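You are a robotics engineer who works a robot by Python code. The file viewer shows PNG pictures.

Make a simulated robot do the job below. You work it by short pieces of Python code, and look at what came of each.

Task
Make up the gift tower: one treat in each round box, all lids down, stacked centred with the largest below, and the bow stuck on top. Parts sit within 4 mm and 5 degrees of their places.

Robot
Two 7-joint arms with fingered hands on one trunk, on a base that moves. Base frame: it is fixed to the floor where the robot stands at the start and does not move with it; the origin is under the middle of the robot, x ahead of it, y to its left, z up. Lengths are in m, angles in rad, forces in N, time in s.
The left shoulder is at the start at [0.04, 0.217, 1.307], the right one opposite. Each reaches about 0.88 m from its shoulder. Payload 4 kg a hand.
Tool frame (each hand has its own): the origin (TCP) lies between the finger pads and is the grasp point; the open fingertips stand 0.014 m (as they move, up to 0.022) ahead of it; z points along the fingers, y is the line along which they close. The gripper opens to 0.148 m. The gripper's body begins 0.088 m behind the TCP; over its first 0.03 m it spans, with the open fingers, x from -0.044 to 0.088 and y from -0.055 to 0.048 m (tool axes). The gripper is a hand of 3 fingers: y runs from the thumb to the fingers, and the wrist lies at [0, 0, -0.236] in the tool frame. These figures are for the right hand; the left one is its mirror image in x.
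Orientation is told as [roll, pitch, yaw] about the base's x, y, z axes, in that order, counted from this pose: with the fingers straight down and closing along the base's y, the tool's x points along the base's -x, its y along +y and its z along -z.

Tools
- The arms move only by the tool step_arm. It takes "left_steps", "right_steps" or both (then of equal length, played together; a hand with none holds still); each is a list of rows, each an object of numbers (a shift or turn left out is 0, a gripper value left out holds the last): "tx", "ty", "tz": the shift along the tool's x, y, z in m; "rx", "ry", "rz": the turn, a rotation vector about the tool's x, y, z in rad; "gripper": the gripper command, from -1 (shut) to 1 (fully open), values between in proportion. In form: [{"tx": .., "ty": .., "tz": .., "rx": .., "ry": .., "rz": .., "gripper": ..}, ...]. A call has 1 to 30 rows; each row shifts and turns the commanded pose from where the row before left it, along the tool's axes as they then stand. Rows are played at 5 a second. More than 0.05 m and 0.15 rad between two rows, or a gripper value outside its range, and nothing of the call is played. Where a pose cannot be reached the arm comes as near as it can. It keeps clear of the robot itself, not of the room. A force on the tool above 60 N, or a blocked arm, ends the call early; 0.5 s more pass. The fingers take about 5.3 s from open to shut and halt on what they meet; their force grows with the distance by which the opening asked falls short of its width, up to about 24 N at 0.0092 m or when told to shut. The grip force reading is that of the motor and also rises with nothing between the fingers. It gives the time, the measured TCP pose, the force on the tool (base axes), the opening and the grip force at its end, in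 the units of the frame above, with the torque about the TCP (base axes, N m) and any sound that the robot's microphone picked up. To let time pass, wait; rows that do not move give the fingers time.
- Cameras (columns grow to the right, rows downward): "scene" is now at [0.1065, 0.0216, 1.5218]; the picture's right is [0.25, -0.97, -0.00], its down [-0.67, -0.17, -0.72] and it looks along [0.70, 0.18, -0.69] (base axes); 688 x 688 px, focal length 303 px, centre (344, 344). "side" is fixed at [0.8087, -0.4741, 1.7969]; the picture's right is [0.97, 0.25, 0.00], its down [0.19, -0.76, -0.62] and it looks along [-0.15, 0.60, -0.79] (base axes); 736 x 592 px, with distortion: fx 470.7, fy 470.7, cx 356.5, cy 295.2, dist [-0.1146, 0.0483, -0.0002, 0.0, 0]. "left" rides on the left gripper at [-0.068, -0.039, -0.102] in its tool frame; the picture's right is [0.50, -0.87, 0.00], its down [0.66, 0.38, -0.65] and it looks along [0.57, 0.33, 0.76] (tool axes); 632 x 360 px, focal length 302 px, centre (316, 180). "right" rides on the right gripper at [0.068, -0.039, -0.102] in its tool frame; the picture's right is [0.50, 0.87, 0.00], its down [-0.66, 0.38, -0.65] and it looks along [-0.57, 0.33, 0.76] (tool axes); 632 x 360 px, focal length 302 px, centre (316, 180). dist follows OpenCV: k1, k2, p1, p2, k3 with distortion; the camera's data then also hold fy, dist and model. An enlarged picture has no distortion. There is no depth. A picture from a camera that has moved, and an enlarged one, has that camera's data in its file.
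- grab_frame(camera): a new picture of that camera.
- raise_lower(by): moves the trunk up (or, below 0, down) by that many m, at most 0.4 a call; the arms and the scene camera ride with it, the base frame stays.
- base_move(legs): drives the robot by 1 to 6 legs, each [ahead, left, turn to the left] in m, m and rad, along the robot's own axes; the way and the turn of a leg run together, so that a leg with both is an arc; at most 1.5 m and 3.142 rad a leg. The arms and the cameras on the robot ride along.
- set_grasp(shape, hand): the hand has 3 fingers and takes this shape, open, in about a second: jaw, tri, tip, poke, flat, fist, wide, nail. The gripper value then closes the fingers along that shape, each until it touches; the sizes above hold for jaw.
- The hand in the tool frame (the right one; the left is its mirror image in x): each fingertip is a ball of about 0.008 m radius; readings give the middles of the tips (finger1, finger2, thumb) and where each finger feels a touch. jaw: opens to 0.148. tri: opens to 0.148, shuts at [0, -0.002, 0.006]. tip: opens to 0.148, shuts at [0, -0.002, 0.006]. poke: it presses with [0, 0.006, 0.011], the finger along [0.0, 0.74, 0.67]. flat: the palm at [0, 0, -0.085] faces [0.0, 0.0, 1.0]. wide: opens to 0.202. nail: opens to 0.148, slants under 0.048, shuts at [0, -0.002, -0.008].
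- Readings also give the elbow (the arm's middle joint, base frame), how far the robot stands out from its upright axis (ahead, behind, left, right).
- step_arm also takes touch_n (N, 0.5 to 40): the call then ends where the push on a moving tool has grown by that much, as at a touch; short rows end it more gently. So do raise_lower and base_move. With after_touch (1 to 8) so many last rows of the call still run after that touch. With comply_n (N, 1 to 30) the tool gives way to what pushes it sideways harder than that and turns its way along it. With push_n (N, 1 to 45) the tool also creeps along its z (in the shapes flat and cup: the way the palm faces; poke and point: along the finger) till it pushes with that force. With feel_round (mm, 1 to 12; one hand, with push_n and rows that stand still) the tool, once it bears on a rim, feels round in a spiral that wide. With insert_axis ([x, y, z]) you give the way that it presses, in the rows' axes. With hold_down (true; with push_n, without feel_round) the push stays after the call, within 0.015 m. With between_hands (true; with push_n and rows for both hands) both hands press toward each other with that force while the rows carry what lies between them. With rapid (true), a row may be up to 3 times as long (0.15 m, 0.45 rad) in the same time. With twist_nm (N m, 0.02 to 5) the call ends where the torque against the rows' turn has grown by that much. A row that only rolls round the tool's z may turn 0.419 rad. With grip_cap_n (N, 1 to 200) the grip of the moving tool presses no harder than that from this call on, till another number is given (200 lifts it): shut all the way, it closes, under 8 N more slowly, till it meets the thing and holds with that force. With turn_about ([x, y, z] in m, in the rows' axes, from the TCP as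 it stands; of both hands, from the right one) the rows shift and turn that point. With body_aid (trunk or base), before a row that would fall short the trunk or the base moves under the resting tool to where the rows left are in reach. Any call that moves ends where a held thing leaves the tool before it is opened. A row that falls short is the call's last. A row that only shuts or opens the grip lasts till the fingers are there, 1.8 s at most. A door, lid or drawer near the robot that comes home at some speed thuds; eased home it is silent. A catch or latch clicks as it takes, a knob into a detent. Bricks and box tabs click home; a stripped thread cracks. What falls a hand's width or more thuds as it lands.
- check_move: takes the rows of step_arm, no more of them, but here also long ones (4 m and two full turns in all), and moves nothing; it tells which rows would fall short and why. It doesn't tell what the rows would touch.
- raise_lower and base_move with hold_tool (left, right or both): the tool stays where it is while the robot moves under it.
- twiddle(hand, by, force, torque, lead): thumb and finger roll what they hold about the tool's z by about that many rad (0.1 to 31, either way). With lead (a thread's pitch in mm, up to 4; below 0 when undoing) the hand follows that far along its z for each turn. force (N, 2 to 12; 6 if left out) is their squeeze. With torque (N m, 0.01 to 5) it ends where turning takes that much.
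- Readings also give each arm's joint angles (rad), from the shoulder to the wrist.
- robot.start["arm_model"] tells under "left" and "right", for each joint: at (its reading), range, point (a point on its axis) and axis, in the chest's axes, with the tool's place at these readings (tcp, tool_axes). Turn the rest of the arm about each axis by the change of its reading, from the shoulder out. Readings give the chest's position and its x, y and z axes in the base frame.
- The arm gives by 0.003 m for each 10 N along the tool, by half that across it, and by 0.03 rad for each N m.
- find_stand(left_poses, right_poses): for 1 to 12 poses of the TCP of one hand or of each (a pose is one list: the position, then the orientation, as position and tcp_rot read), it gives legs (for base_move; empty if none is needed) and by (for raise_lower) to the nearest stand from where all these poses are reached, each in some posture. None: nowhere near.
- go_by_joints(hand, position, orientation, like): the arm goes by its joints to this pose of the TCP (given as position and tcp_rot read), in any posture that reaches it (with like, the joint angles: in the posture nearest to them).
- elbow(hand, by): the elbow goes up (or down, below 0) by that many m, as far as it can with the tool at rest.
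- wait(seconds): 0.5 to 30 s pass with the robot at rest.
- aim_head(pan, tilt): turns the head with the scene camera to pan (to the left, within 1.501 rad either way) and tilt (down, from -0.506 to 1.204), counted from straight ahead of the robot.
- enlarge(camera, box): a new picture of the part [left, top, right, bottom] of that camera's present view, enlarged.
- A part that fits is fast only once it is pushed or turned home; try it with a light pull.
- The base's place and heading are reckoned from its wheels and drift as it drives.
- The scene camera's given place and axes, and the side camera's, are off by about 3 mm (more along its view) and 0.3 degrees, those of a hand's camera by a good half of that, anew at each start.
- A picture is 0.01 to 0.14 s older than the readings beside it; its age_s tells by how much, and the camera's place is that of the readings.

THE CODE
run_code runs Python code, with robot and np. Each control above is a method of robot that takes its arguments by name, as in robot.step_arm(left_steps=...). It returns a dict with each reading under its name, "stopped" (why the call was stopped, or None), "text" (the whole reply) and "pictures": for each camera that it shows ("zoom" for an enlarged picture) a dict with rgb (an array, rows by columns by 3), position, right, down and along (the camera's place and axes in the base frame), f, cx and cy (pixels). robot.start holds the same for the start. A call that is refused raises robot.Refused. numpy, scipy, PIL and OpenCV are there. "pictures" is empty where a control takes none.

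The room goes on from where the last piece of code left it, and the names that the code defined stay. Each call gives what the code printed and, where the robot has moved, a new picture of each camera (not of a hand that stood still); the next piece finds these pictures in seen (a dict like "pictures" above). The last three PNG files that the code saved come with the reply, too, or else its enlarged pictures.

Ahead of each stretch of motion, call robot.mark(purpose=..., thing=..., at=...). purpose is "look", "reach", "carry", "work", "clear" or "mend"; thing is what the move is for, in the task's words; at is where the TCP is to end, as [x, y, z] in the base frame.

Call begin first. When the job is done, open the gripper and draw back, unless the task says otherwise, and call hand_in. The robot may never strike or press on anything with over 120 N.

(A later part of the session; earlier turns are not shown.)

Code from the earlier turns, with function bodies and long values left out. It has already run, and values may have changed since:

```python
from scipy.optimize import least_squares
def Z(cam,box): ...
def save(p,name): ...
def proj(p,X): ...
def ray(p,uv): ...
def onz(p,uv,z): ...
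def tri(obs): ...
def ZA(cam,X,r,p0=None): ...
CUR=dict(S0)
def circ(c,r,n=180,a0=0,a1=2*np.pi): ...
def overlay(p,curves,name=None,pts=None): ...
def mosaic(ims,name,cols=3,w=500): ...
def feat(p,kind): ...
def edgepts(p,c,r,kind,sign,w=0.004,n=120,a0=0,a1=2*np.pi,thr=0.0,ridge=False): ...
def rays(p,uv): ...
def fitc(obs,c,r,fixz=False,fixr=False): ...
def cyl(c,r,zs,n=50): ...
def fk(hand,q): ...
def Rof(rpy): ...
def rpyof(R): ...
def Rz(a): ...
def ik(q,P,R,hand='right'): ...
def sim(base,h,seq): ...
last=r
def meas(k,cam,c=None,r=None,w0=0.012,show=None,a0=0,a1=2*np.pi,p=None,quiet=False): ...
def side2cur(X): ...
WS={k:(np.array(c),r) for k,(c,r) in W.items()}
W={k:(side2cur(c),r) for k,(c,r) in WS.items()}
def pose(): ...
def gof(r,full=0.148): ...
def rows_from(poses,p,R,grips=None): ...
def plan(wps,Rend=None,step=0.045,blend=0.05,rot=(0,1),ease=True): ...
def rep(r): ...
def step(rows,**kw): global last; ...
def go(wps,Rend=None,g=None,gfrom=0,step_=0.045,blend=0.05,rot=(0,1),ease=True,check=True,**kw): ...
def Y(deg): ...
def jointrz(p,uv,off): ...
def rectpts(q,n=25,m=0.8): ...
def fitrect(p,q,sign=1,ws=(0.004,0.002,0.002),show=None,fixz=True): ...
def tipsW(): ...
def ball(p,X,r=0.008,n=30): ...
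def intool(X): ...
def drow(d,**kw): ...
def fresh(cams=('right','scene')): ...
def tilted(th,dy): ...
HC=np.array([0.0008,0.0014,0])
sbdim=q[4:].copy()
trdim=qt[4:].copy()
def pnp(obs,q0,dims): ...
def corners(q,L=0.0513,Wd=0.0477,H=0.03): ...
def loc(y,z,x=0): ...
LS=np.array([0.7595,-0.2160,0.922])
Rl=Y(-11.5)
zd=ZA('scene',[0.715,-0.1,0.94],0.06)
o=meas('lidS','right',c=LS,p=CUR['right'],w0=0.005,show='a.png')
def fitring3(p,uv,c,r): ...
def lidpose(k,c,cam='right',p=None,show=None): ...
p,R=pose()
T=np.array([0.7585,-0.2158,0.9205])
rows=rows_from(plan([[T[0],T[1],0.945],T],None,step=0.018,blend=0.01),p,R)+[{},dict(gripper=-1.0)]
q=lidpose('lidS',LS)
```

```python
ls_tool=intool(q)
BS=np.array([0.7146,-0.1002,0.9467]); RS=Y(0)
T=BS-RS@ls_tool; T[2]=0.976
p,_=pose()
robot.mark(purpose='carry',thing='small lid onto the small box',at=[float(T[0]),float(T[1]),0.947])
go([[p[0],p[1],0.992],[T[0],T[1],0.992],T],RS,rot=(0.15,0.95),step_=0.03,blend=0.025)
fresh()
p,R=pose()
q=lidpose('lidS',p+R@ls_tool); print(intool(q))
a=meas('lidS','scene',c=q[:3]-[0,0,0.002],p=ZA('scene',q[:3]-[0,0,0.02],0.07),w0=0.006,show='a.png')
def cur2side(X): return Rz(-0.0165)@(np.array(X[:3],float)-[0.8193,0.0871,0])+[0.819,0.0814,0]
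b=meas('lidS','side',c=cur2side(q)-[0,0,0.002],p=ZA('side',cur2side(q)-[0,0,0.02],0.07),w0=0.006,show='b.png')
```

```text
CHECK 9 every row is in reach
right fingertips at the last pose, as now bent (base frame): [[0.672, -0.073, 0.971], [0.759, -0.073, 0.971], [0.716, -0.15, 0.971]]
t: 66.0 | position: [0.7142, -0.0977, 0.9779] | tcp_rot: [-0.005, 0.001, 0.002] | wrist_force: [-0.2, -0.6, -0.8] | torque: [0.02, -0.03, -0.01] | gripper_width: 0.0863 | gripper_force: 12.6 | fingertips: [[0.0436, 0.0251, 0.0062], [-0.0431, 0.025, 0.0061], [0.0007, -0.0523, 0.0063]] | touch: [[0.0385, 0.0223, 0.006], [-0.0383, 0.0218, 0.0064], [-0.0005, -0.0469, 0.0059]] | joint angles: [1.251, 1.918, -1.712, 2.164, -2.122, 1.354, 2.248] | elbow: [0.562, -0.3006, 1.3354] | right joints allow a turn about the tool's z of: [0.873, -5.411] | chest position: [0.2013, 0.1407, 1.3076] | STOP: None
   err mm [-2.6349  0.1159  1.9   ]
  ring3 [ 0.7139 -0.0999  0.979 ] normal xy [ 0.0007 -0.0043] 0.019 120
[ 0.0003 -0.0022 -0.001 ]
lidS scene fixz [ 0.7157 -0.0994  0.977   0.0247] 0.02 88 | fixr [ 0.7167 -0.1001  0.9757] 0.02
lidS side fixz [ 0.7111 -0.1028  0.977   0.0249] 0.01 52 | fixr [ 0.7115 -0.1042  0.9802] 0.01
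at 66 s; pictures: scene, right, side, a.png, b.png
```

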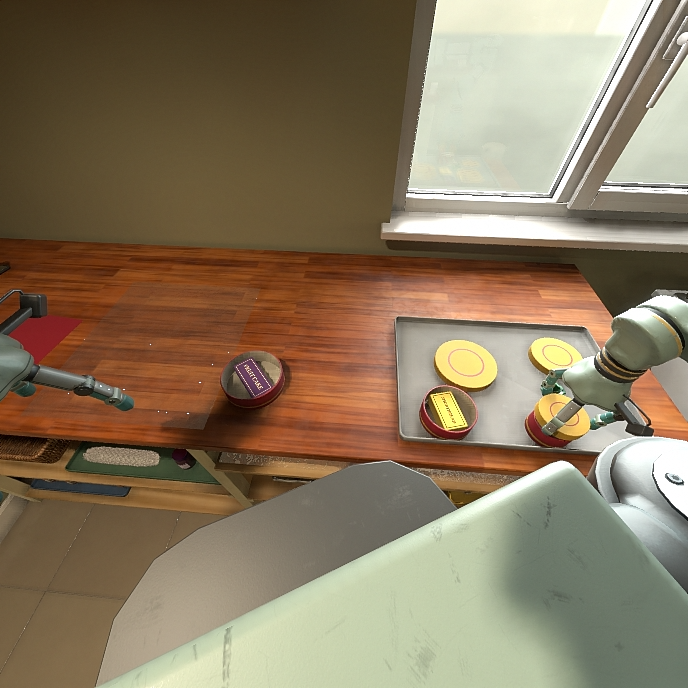

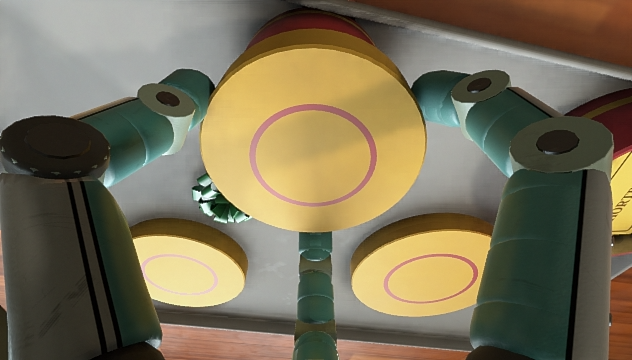

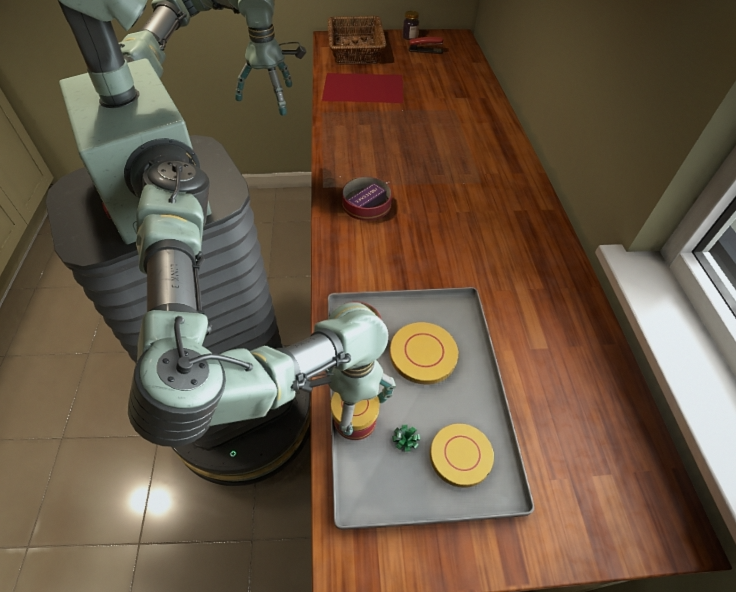

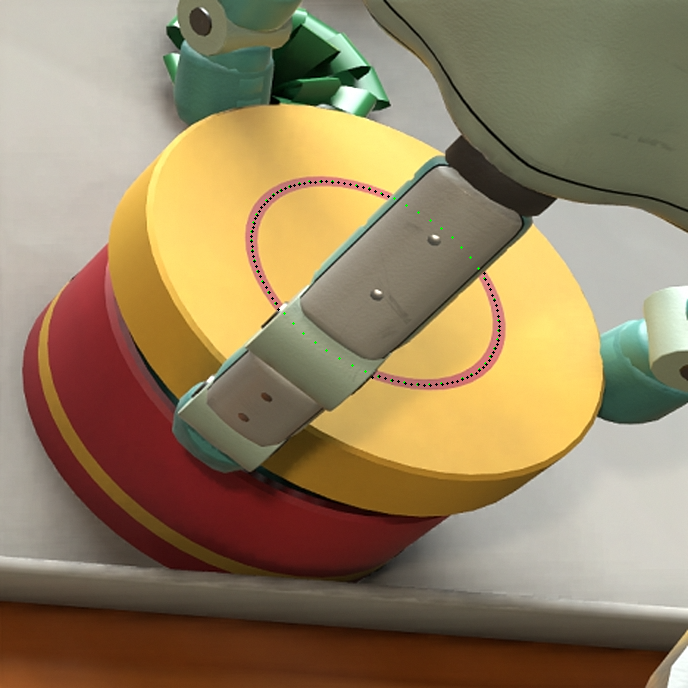

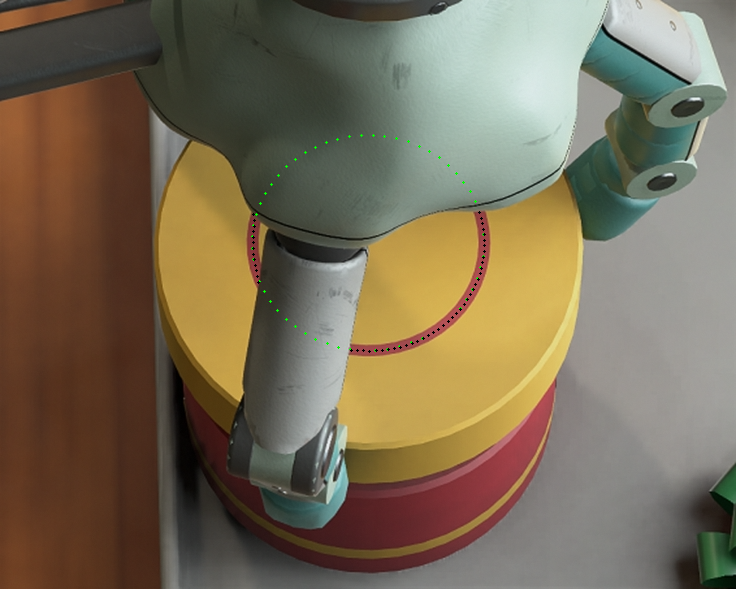

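```python
def rel(k,c,refS,refD,show=False,kk=None):
    # offset of ring k from the reference seen in the scene (refS) and side (refD) cameras
    c=np.array(c[:3],float); R_=W[k][1]*1.9+0.02
    a=meas(k,'scene',c=c,p=ZA('scene',c-[0,0,0.015],R_),w0=0.006,show='a.png' if show else None)
    cs=np.array(refD)+Rz(-0.0165)@(c-np.array(refS))
    b=meas(k,'side',c=cs,p=ZA('side',cs-[0,0,0.015],R_),w0=0.006,show='b.png' if show else None)
    A=a[2][:3]; da=(A-a[0]['position']); da/=da[2]
    if b[2] is None: print('scene only',(A-refS)*1000,da); return A-refS
    B=b[2][:3]; db=Rz(0.0165)@(B-b[0]['position']); db/=db[2]
    ea=A-refS; eb=Rz(0.0165)@(B-refD); eb=eb+db*(ea[2]-eb[2])
    d=np.linalg.lstsq((da-db)[:2,None],(eb-ea)[:2],rcond=None)[0][0]
    print('  REL mm',(ea+da*d)*1000,(eb+db*d)*1000); return (ea+da*d+eb+db*d)/2
refS=np.array([0.7156,-0.1005,0.946]); refD=np.array([0.7117,-0.1047,0.946])
step([drow([0.0004,-0.0012,-0.006]),drow([0,0,-0.004])])
fresh(); p,R=pose(); q=lidpose('lidS',p+R@[0.0003,-0.0022,-0.001])
e=rel('lidS',q[:3]+[0.001,0,-0.0012],refS,refD,show=True)
```

```text
t: 66.8 | position: [0.715, -0.0991, 0.9658] | tcp_rot: [-0.005, 0.001, 0.002] | wrist_force: [-0.3, 0.0, 0.0] | torque: [-0.01, 0.04, 0.01] | gripper_width: 0.0863 | gripper_force: 12.1 | fingertips: [[0.0436, 0.0251, 0.0062], [-0.0431, 0.025, 0.0061], [0.0007, -0.0523, 0.0063]] | touch: [[0.0395, 0.0216, 0.0063], [-0.0376, 0.0217, 0.0057], [0.0004, -0.0469, 0.0064]] | joint angles: [1.248, 1.904, -1.745, 2.149, -2.124, 1.312, 2.264] | elbow: [0.5694, -0.3015, 1.3323] | right joints allow a turn about the tool's z of: [1.396, -5.411] | chest position: [0.2012, 0.1407, 1.3076] | STOP: None
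  ring3 [ 0.7157 -0.1016  0.9712] normal xy [ 0.0008 -0.0049] 0.014 120
lidS scene fixz [ 0.7141 -0.0989  0.97    0.0246] 0.03 88 | fixr [ 0.7179 -0.1014  0.9651] 0.03
lidS side fixz [ 0.7127 -0.1059  0.97    0.0248] 0.02 51 | fixr [ 0.7126 -0.1056  0.9694] 0.02
  REL mm [ 0.7137  0.1586 21.1277] [ 0.6587  0.1069 21.1277]
at 67 s; pictures: scene, right, side, a.png, b.png
```

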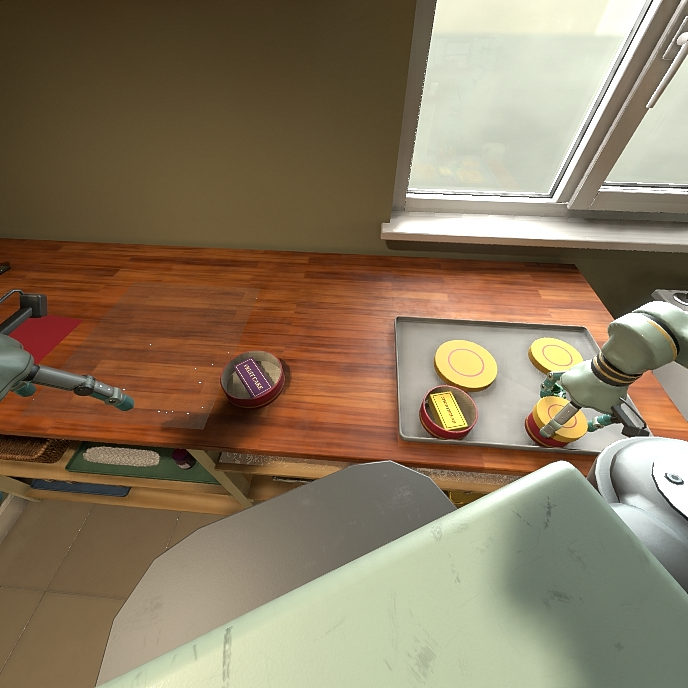

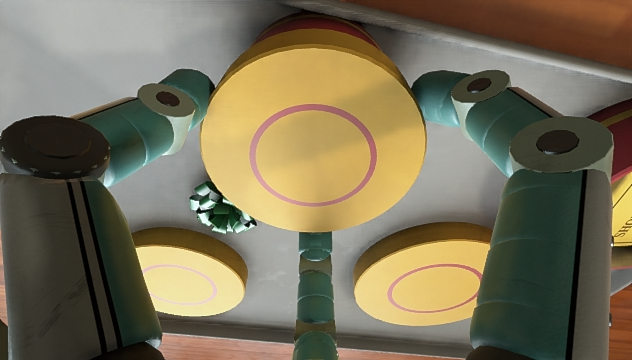

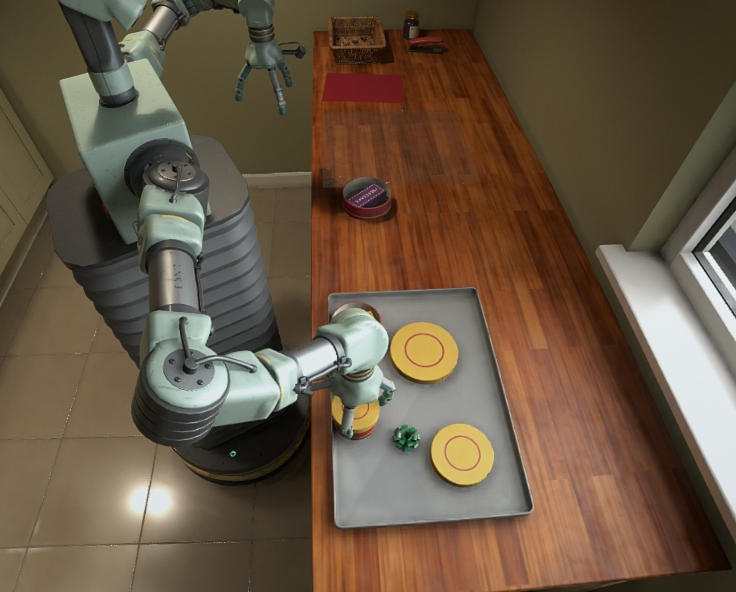

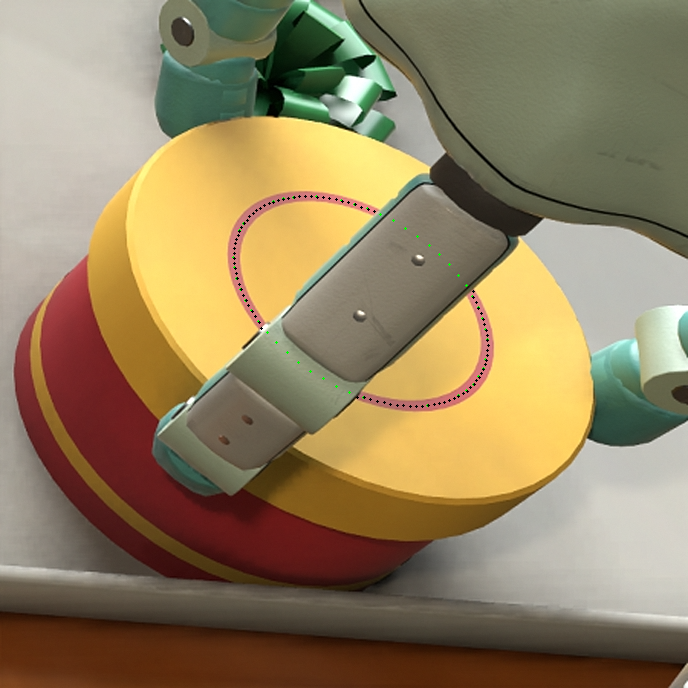

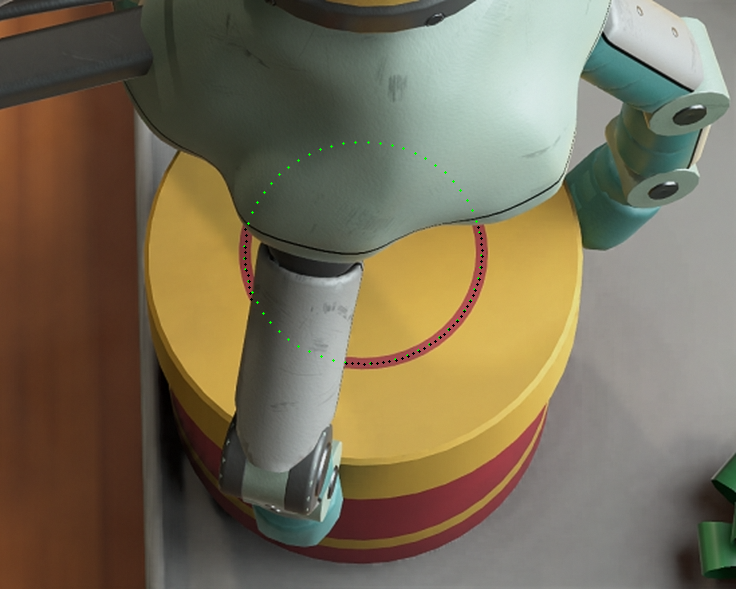

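```python
p,R=pose()
robot.mark(purpose='work',thing='press the small lid down',at=(p+[-0.0005,0,-0.019]).tolist())
step([drow([-0.0005,0,-0.002])]+[drow([0,0,-0.003])]*5+[drow([0,0,-0.0015])]*3,touch_n=9)
fresh(); p,R=pose(); q=lidpose('lidS',p+R@[0.0003,-0.0022,-0.003])
e=rel('lidS',q[:3]+[0.001,0,-0.0025],refS,refD,show=True)
```

```text
t: 68.9 | position: [0.7164, -0.098, 0.9486] | tcp_rot: [-0.005, -0.001, 0.002] | wrist_force: [-0.2, -0.5, 5.1] | torque: [-0.02, -0.03, 0.03] | gripper_width: 0.0862 | gripper_force: 11.7 | fingertips: [[0.0436, 0.0251, 0.0062], [-0.0431, 0.025, 0.0061], [0.0007, -0.0523, 0.0063]] | touch: [[0.0394, 0.0223, 0.0059], [-0.0376, 0.0226, 0.0061], [0.0001, -0.0472, 0.006]] | joint angles: [1.241, 1.876, -1.805, 2.126, -2.138, 1.243, 2.307] | elbow: [0.575, -0.2943, 1.3259] | right joints allow a turn about the tool's z of: [0.698, -5.585] | chest position: [0.2006, 0.1407, 1.3075] | STOP: None
  ring3 [ 0.714  -0.0995  0.9517] normal xy [ 0.0002 -0.002 ] 0.014 120
lidS scene fixz [ 0.7159 -0.0998  0.9492  0.0247] 0.02 87 | fixr [ 0.7173 -0.1007  0.9474] 0.02
lidS side fixz [ 0.712  -0.1041  0.9492  0.0249] 0.02 50 | fixr [ 0.7124 -0.1055  0.9525] 0.02
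  REL mm [0.3903 0.6945 3.0955] [0.3277 0.6358 3.0955]
at 69 s; pictures: scene, right, side, a.png, b.png
```

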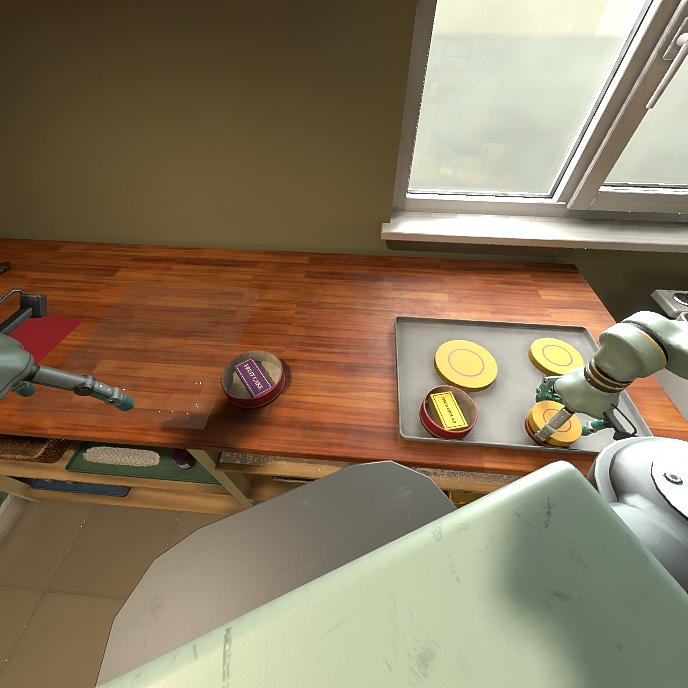

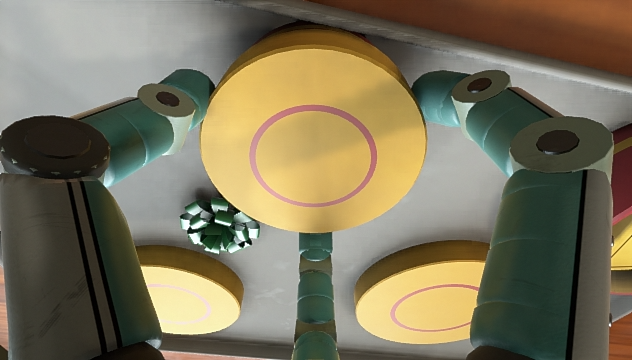

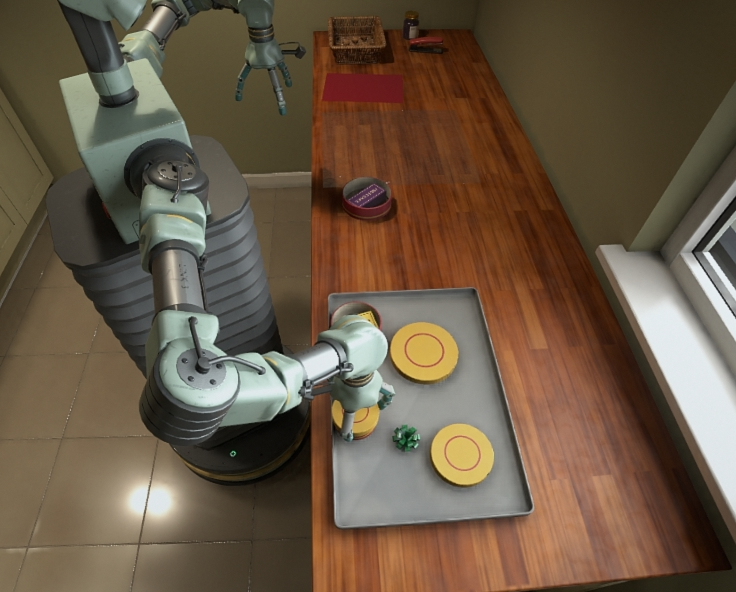

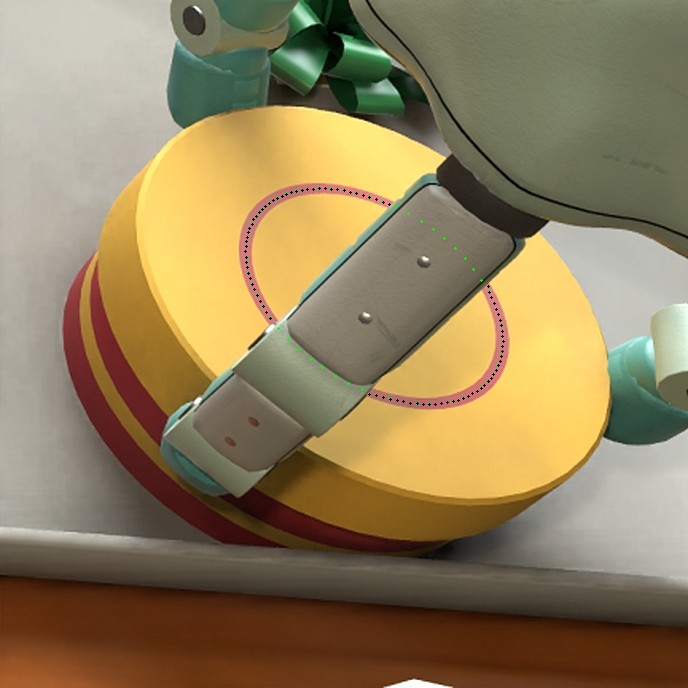

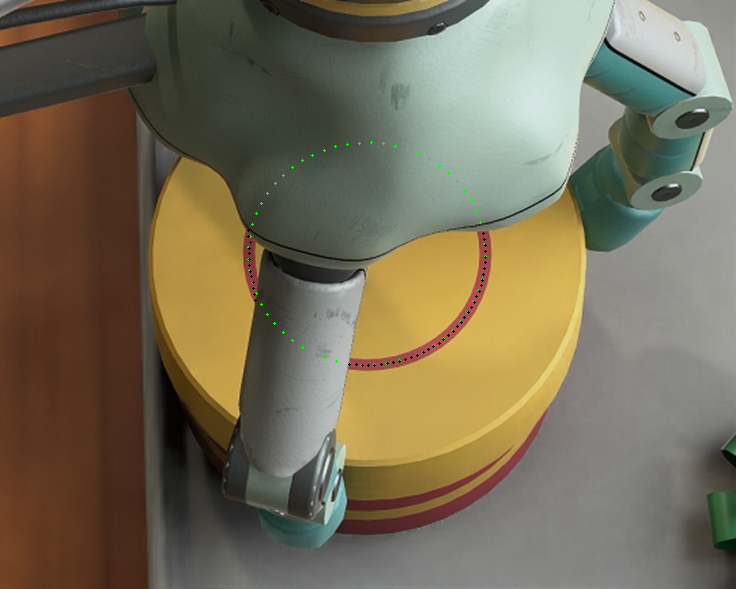

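```python
step([drow([0,0,-0.0016])])
robot.mark(purpose='clear',thing='small lid',at=[0.716,-0.098,0.985])
step([drow([0,0,0.003],gripper=gof(0.061))])
LM=np.array([0.9303,-0.1187,0.9225]); Rl=Y(60)
p,R=pose(); T=LM+[0,0,0.040]
robot.mark(purpose='reach',thing='middle lid',at=[0.9303,-0.1187,0.92])
go([[p[0],p[1],0.99],[T[0],T[1],0.99],T],Rl,g=gof(0.075),gfrom=0,rot=(0.1,0.95),step_=0.035,blend=0.025)
fresh()
q=lidpose('lidM',LM,show='c.png'); print(intool(q))
e=rel('lidS',[0.7159,-0.0998,0.949],refS,refD,show=True)
refSM=meas('boxM','scene',c=[0.6605,0.1035,0.946],w0=0.005)[2][:3]
o=meas('boxM','side',c=cur2side(refSM),w0=0.005)
```

```text
t: 69.3 | position: [0.7164, -0.0979, 0.9483] | tcp_rot: [-0.007, -0.001, 0.002] | wrist_force: [-0.2, -0.3, 8.2] | torque: [-0.06, 0.02, 0.04] | gripper_width: 0.0859 | gripper_force: 12.0 | fingertips: [[0.0436, 0.0251, 0.0062], [-0.0429, 0.0243, 0.0061], [0.0007, -0.0523, 0.0063]] | touch: [[0.0388, 0.022, 0.0061], [-0.0382, 0.022, 0.0061], [0.0001, -0.0482, 0.0053]] | joint angles: [1.241, 1.874, -1.805, 2.124, -2.14, 1.243, 2.307] | elbow: [0.5745, -0.2963, 1.3289] | right joints allow a turn about the tool's z of: [0.698, -5.585] | chest position: [0.2003, 0.1406, 1.3075] | STOP: None
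t: 70.1 | position: [0.7155, -0.0996, 0.9482] | tcp_rot: [-0.005, 0.001, 0.002] | wrist_force: [0.1, -0.2, -1.0] | torque: [-0.02, 0.02, 0.0] | gripper_width: 0.0929 | gripper_force: 0.1 | fingertips: [[0.0467, 0.0269, 0.0058], [-0.046, 0.0256, 0.0061], [-0.0003, -0.0577, 0.0068]] | joint angles: [1.239, 1.876, -1.805, 2.128, -2.14, 1.241, 2.309] | elbow: [0.5745, -0.295, 1.3289] | right joints allow a turn about the tool's z of: [0.698, -5.585] | chest position: [0.2007, 0.14, 1.3075] | STOP: None
CHECK 11 every row is in reach
right fingertips at the last pose, as now bent (base frame): [[0.88, -0.148, 0.956], [0.931, -0.058, 0.956], [0.984, -0.148, 0.957]]
t: 73.6 | position: [0.9308, -0.1166, 0.963] | tcp_rot: [0.0, -0.007, 1.047] | wrist_force: [0.1, 0.1, -0.7] | torque: [0.0, -0.04, 0.01] | gripper_width: 0.1318 | gripper_force: 0.1 | fingertips: [[0.0645, 0.0366, 0.006], [-0.0648, 0.0367, 0.0062], [0.0003, -0.0749, 0.0058]] | joint angles: [1.126, 1.494, -1.457, 1.164, -1.895, 1.48, 0.532] | elbow: [0.6713, -0.2031, 1.286] | right joints allow a turn about the tool's z of: [2.443, -3.491] | chest position: [0.2017, 0.1404, 1.3057] | STOP: None
   err mm [0.5 2.1 0.5]
  ring3 [ 0.931  -0.1213  0.923 ] normal xy [ 0.0027 -0.0013] 0.017 120
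[ 0.0043 -0.0025  0.04  ]
lidS scene fixz [ 0.7159 -0.0999  0.949   0.0247] 0.02 120 | fixr [ 0.7175 -0.1009  0.9469] 0.02
lidS side fixz [ 0.7119 -0.104   0.949   0.025 ] 0.01 47 | fixr [ 0.7126 -0.1065  0.9548] 0.02
  REL mm [0.232  0.6692 3.1052] [0.2019 0.6412 3.1052]
boxM scene fixz [0.6609 0.1037 0.946  0.0537] 0.25 120 | fixr [0.6559 0.1048 0.9536] 0.24
boxM side fixz [0.661  0.1006 0.946  0.0531] 0.09 113 | fixr [0.6613 0.0996 0.9475] 0.09
at 74 s; pictures: scene, right, side, c.png, a.png, b.png
```

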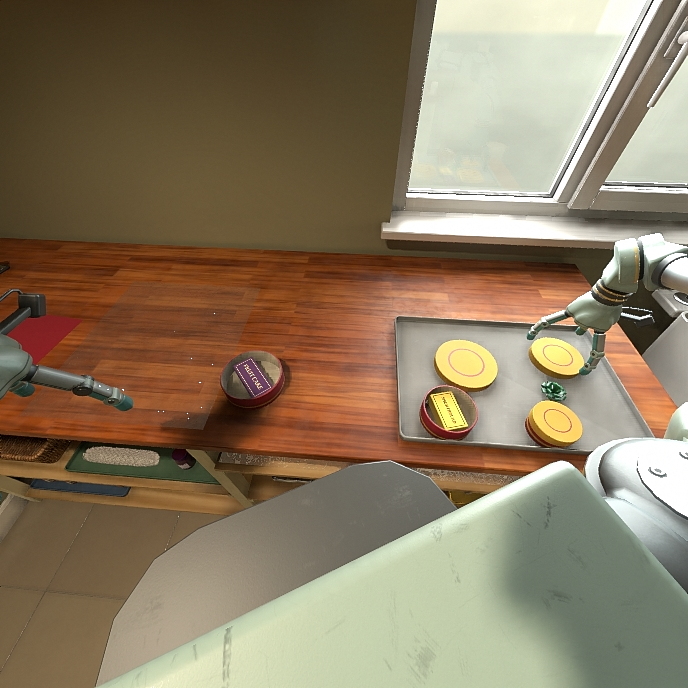

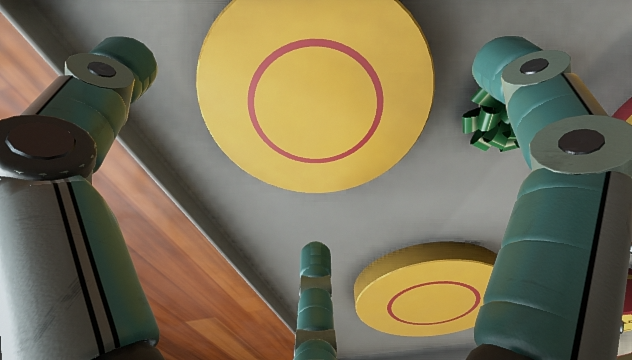

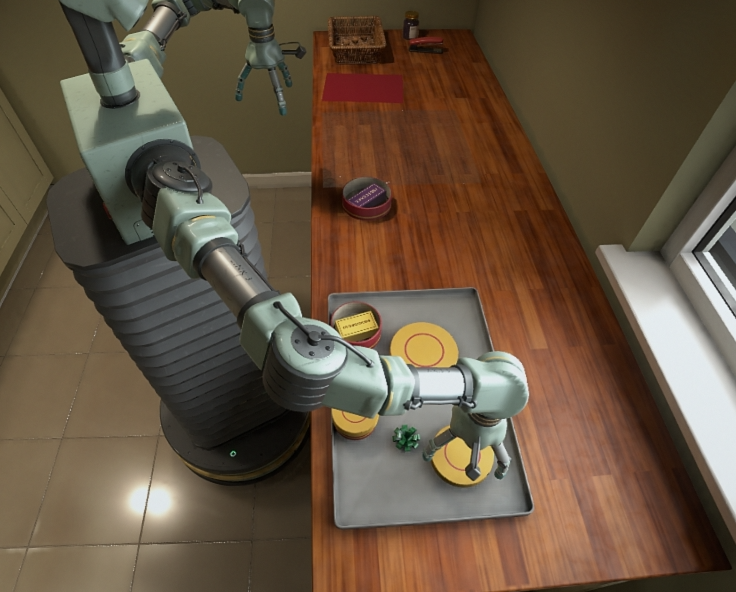

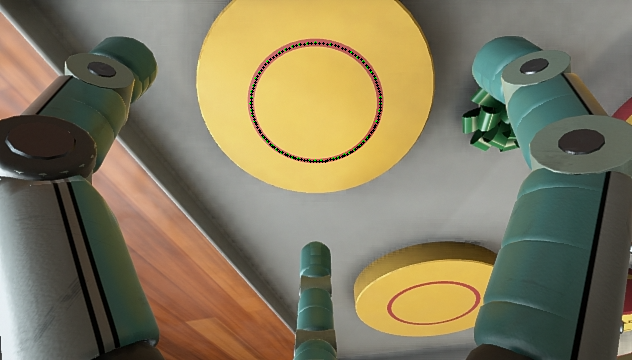

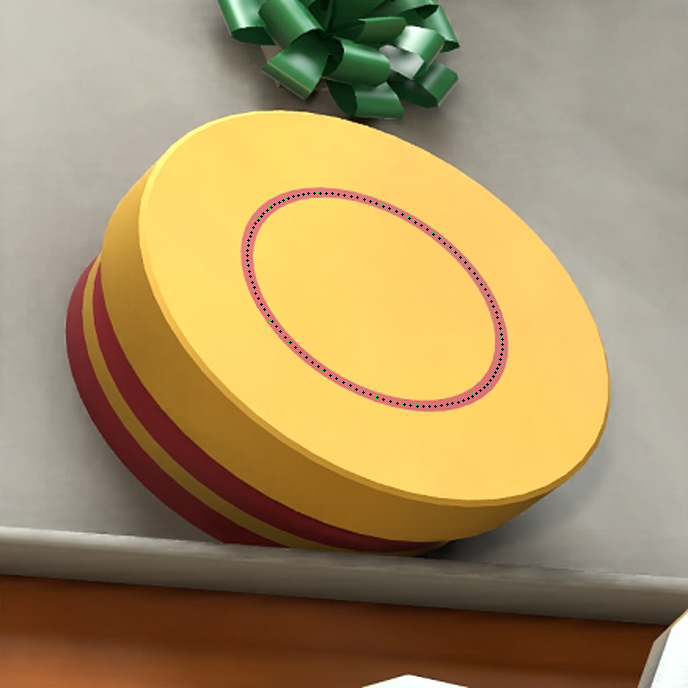

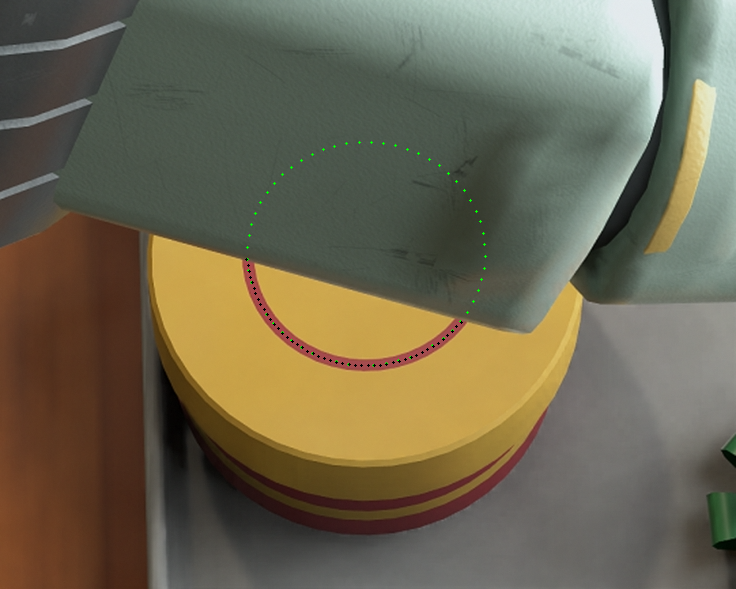

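```python
def rimfit(k,cam,c,show=None,p=None,w=0.0016):
    r=W[k][1]; c=np.array(c,float); p=p or ZA(cam,c,r*1.3)
    for it in range(3):
        uv=edgepts(p,c,r-0.0003,'ring',1,w=w,thr=0.02)
        q,e,n=fitc([(p,uv)],c,r,fixz=True); c=q[:3]
    print(k,cam,q,round(e*1000,3),n)
    if show: overlay(p,[circ(q[:3],q[3],60)],show,uv)
    return q[:3]
refSM=rimfit('boxM','scene',[0.6613,0.1035,0.946],'a.png'); refDM=rimfit('boxM','side',[0.661,0.1006,0.946])
refSL=rimfit('boxL','scene',[0.5741,0.5384,0.943]); refDL=rimfit('boxL','side',[0.5807,0.5381,0.943])
pm=ZA('side',refDM-[0,0,0.02],0.075)
fitrect(pm,[*refDM[:2],0.935,np.radians(33),*sbdim],sign=-1,ws=(0.002,0.002))
overlay(pm,cyl(refDM,0.056,[0.911,0.902]),'b.png')
p,R=pose(); T=q[:3]+R@HC; T[2]=0.9205; print(T)
rows=rows_from(plan([[T[0],T[1],0.945],T],Y(60),step=0.018,blend=0.01),p,R)+[{},dict(gripper=-1.0)]
step(rows,grip_cap_n=12); print((pose()[0]-T)*1000)
fresh(['right'])
q=lidpose('lidM',LM); print(intool(q))
```

```text
boxM scene [0.6621 0.1034 0.946  0.0527] 0.059 120
boxM side [0.6611 0.1007 0.946  0.0531] 0.054 111
boxL scene [0.5741 0.5384 0.943  0.0667] 0.088 116
boxL side [0.5806 0.5383 0.943  0.067 ] 0.154 119
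rect [0.6617 0.1016 0.935 ] 32.95 [0.0767 0.0394] [25 25 25 25] 0.031
[ 0.9293 -0.1213  0.9205]
t: 76.8 | position: [0.929, -0.122, 0.9215] | tcp_rot: [-0.002, -0.001, 1.048] | wrist_force: [-0.5, -0.1, 0.0] | mean force: [-0.15, 0.01, 0.17] | torque: [0.0, 0.01, -0.01] | gripper_width: 0.1137 | gripper_force: 12.5 | fingertips: [[0.0557, 0.0317, 0.0056], [-0.0535, 0.0321, 0.0064], [0.0001, -0.0668, 0.0062]] | touch: [[0.0509, 0.0305, 0.0065], [-0.0499, 0.029, 0.0053], [-0.0009, -0.0625, 0.0033]] | joint angles: [1.028, 1.443, -1.482, 1.096, -1.798, 1.34, 0.546] | elbow: [0.6777, -0.1931, 1.2702] | right joints allow a turn about the tool's z of: [2.443, -3.491] | chest position: [0.2016, 0.1404, 1.3057] | STOP: None
[-0.3403 -0.6915  1.    ]
  ring3 [ 0.9321 -0.1239  0.9236] normal xy [ 0.0028 -0.0023] 0.016 120
[ 0.0001 -0.0036 -0.0021]
at 77 s; pictures: scene, right, side, a.png, b.png
```

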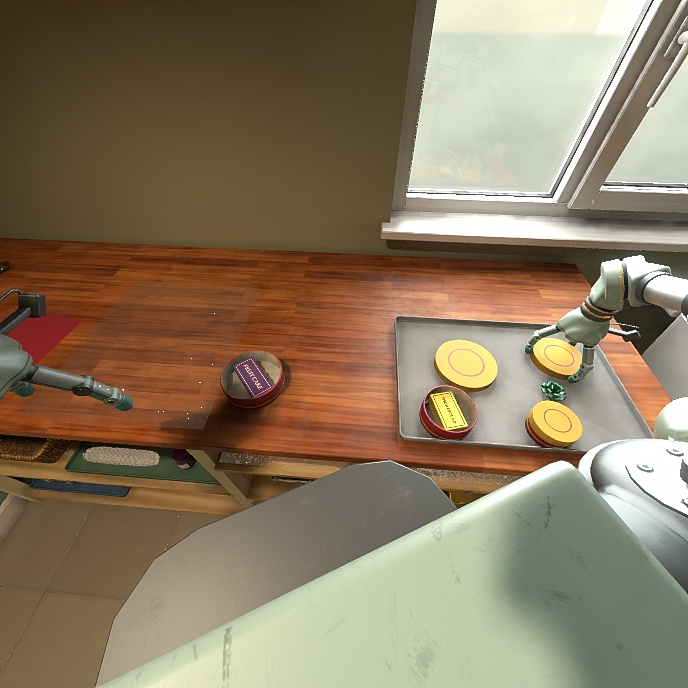

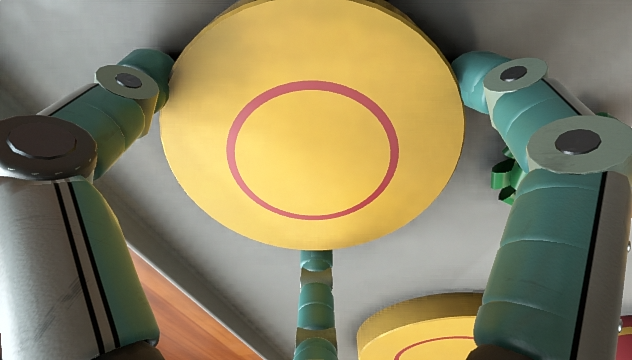

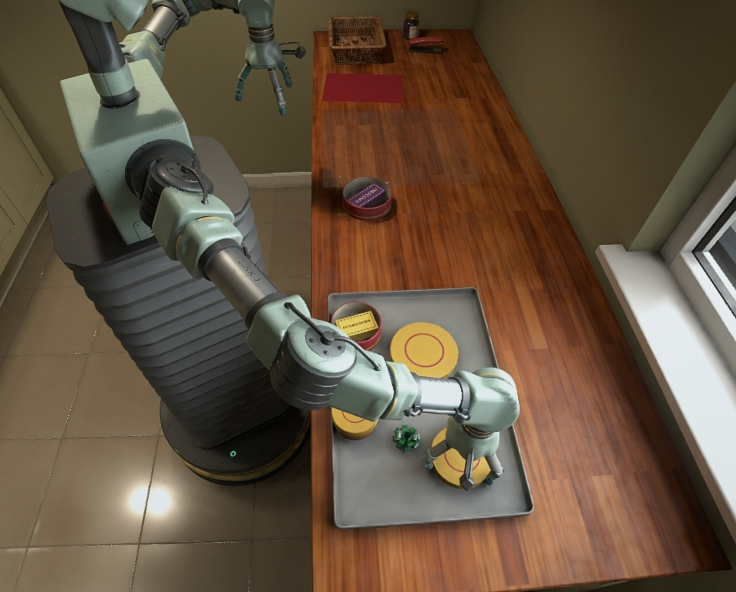

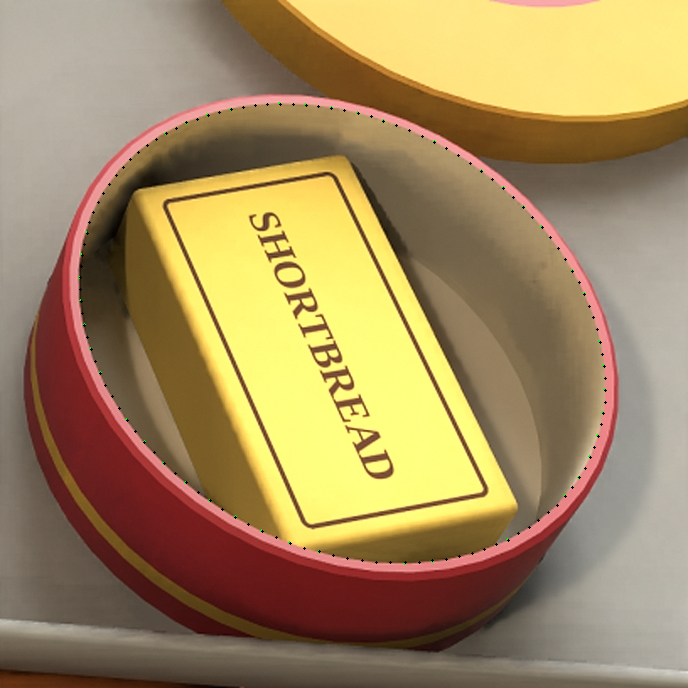

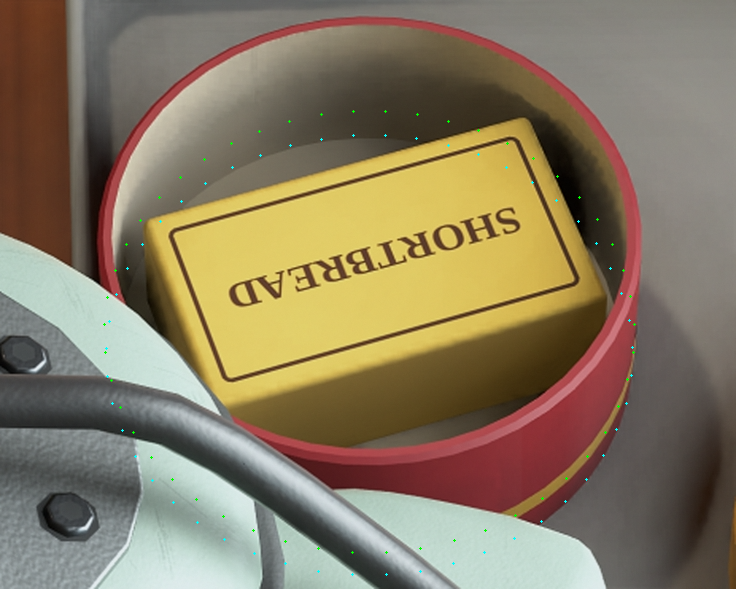

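```python
RSC={'lidS':0.02471,'lidM':0.0329,'lidL':0.04114}
def sring(k,c,ref=None,show=None):
    c=np.array(c[:3],float)
    p,uv,q=meas(k,'scene',c=c,p=ZA('scene',c-[0,0,0.015],W[k][1]*1.9+0.02),w0=0.006,quiet=True,show=show)
    q2,e,n=fitc([(p,uv)],q[:3],RSC[k],fixr=True)
    print('  scene ring',k,q2[:3],round(e*1000,3),n,'fixz',q[:3], '' if ref is None else ('REL mm',(q2[:3]-ref)*1000))
    fitring3(p,uv,q2,RSC[k]); return q2[:3]
lm_tool=intool(q)
BM=np.array([0.6605,0.1032,0.9467]); RM=Y(65)
T=BM-RM@(lm_tool+HC); T[2]=0.974
p,_=pose()
robot.mark(purpose='carry',thing='middle lid onto the middle box',at=[float(T[0]),float(T[1]),0.948])
go([[p[0],p[1],0.992],[T[0],T[1],0.992],T],RM,rot=(0.15,0.95),step_=0.04,blend=0.025)
fresh()
p,R=pose()
q=lidpose('lidM',p+R@lm_tool); print(intool(q))
s=sring('lidM',q[:3]+[0.001,0,-0.002],refSM,'a.png')
```

```text
CHECK 13 every row is in reach
right fingertips at the last pose, as now bent (base frame): [[0.607, 0.067, 0.965], [0.653, 0.167, 0.965], [0.72, 0.076, 0.965]]
t: 80.6 | position: [0.6586, 0.1046, 0.9706] | tcp_rot: [0.0, 0.007, 1.134] | wrist_force: [0.0, 0.2, -0.9] | torque: [0.01, 0.0, -0.02] | gripper_width: 0.1134 | gripper_force: 12.1 | fingertips: [[0.0557, 0.0317, 0.0056], [-0.0554, 0.0309, 0.0066], [0.0001, -0.0668, 0.0062]] | touch: [[0.0511, 0.0302, 0.0053], [-0.05, 0.0286, 0.0059], [-0.001, -0.0618, 0.0036]] | joint angles: [1.189, 1.367, -1.543, 2.375, -2.381, 1.669, 1.752] | elbow: [0.6944, -0.1694, 1.2695] | right joints allow a turn about the tool's z of: [1.222, -4.887] | chest position: [0.2016, 0.1421, 1.3052] | STOP: None
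   err mm [-0.2928 -0.3517 -3.4   ]
  ring3 [0.6616 0.1018 0.9757] normal xy [0.0073 0.0006] 0.015 120
[ 0.0013 -0.0039 -0.0051]
  scene ring lidM [0.6628 0.1026 0.9722] 0.063 89 fixz [0.6618 0.1028 0.9737] ('REL mm', array([ 0.7832, -0.7884, 26.1509]))
  ring3 [0.6616 0.1028 0.9738] normal xy [0.0105 0.0029] 0.017 89
at 81 s; pictures: scene, right, side, a.png
```

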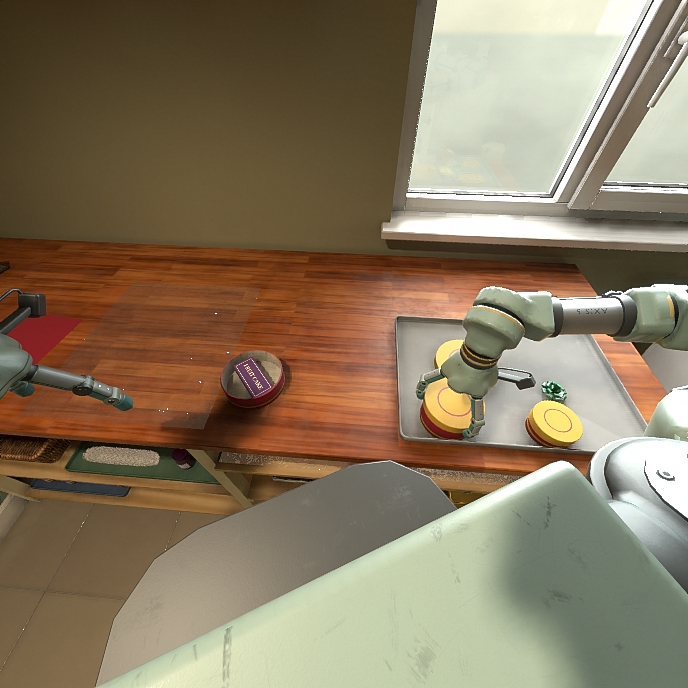

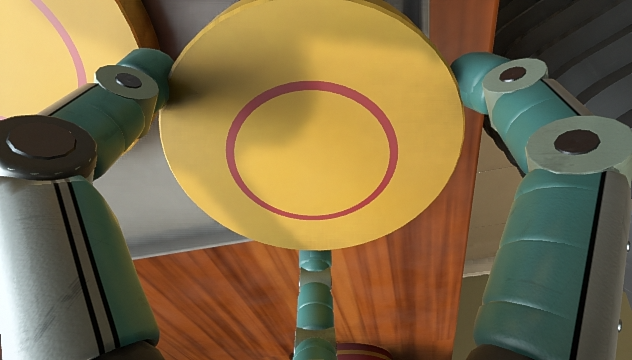

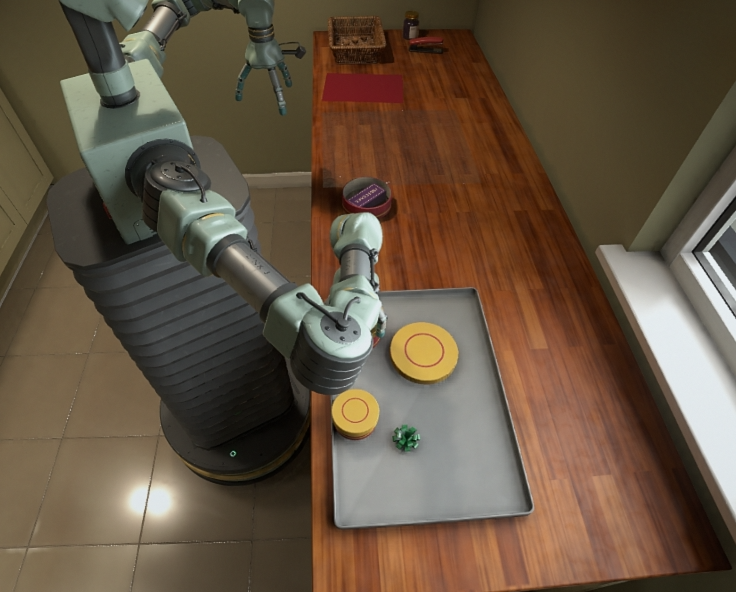

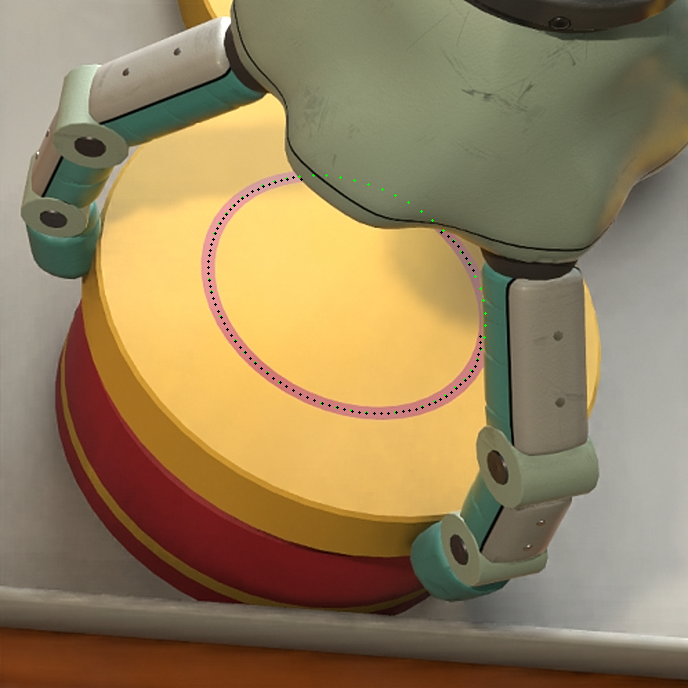

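```python
def sring(k,c,ref=None,show=None):
    c=np.array(c[:3],float)
    p,uv,q=meas(k,'scene',c=c,p=ZA('scene',c-[0,0,0.015],W[k][1]*1.9+0.02),w0=0.006,quiet=True,show=show)
    q2=fitring3(p,uv,q,RSC[k]); print('  scene',k,'fixz',q[:3], '' if ref is None else ('REL mm',(q2[:3]-ref)*1000)); return q2[:3]
p,R=pose()
robot.mark(purpose='work',thing='press the middle lid down',at=(p+[0.0005,0.0006,-0.025]).tolist())
step([drow([0.0004,0.0005,-0.004])]+[drow([0,0,-0.0035])]*5+[drow([0,0,-0.0017])]*4,touch_n=10)
fresh(); p,R=pose(); q=lidpose('lidM',p+R@lm_tool)
s=sring('lidM',[*refSM[:2],q[2]-0.002],refSM,'a.png')
```

```text
t: 83.5 | position: [0.6602, 0.1055, 0.9465] | tcp_rot: [-0.005, 0.004, 1.131] | wrist_force: [-0.7, -0.7, 2.4] | torque: [-0.01, -0.08, -0.02] | gripper_width: 0.1134 | gripper_force: 11.4 | fingertips: [[0.0557, 0.0317, 0.0056], [-0.0554, 0.0309, 0.0066], [0.0001, -0.0668, 0.0062]] | touch: [[0.0509, 0.0296, 0.0066], [-0.0501, 0.0289, 0.006], [-0.0016, -0.0625, 0.0025]] | joint angles: [1.126, 1.342, -1.56, 2.34, -2.426, 1.607, 1.785] | elbow: [0.6964, -0.1594, 1.2588] | right joints allow a turn about the tool's z of: [1.222, -4.887] | chest position: [0.2014, 0.1421, 1.3052] | stopped in row 10 (right hand): the force on the tool changed by as much as was asked; the commanded pose now lies on the row's line, as far along as the tool got | STOP: stopped in row 10 (right hand): the force on the tool changed by as much as was asked; the commanded pose now lies on the row's line, as far along as the tool got
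  ring3 [0.6631 0.1029 0.9514] normal xy [ 0.0021 -0.0008] 0.014 120
  ring3 [0.6627 0.1046 0.9494] normal xy [ 0.0048 -0.0039] 0.023 80
  scene lidM fixz [0.6628 0.1046 0.9494] ('REL mm', array([0.6703, 1.2047, 3.4204]))
at 84 s; pictures: scene, right, side, a.png
```

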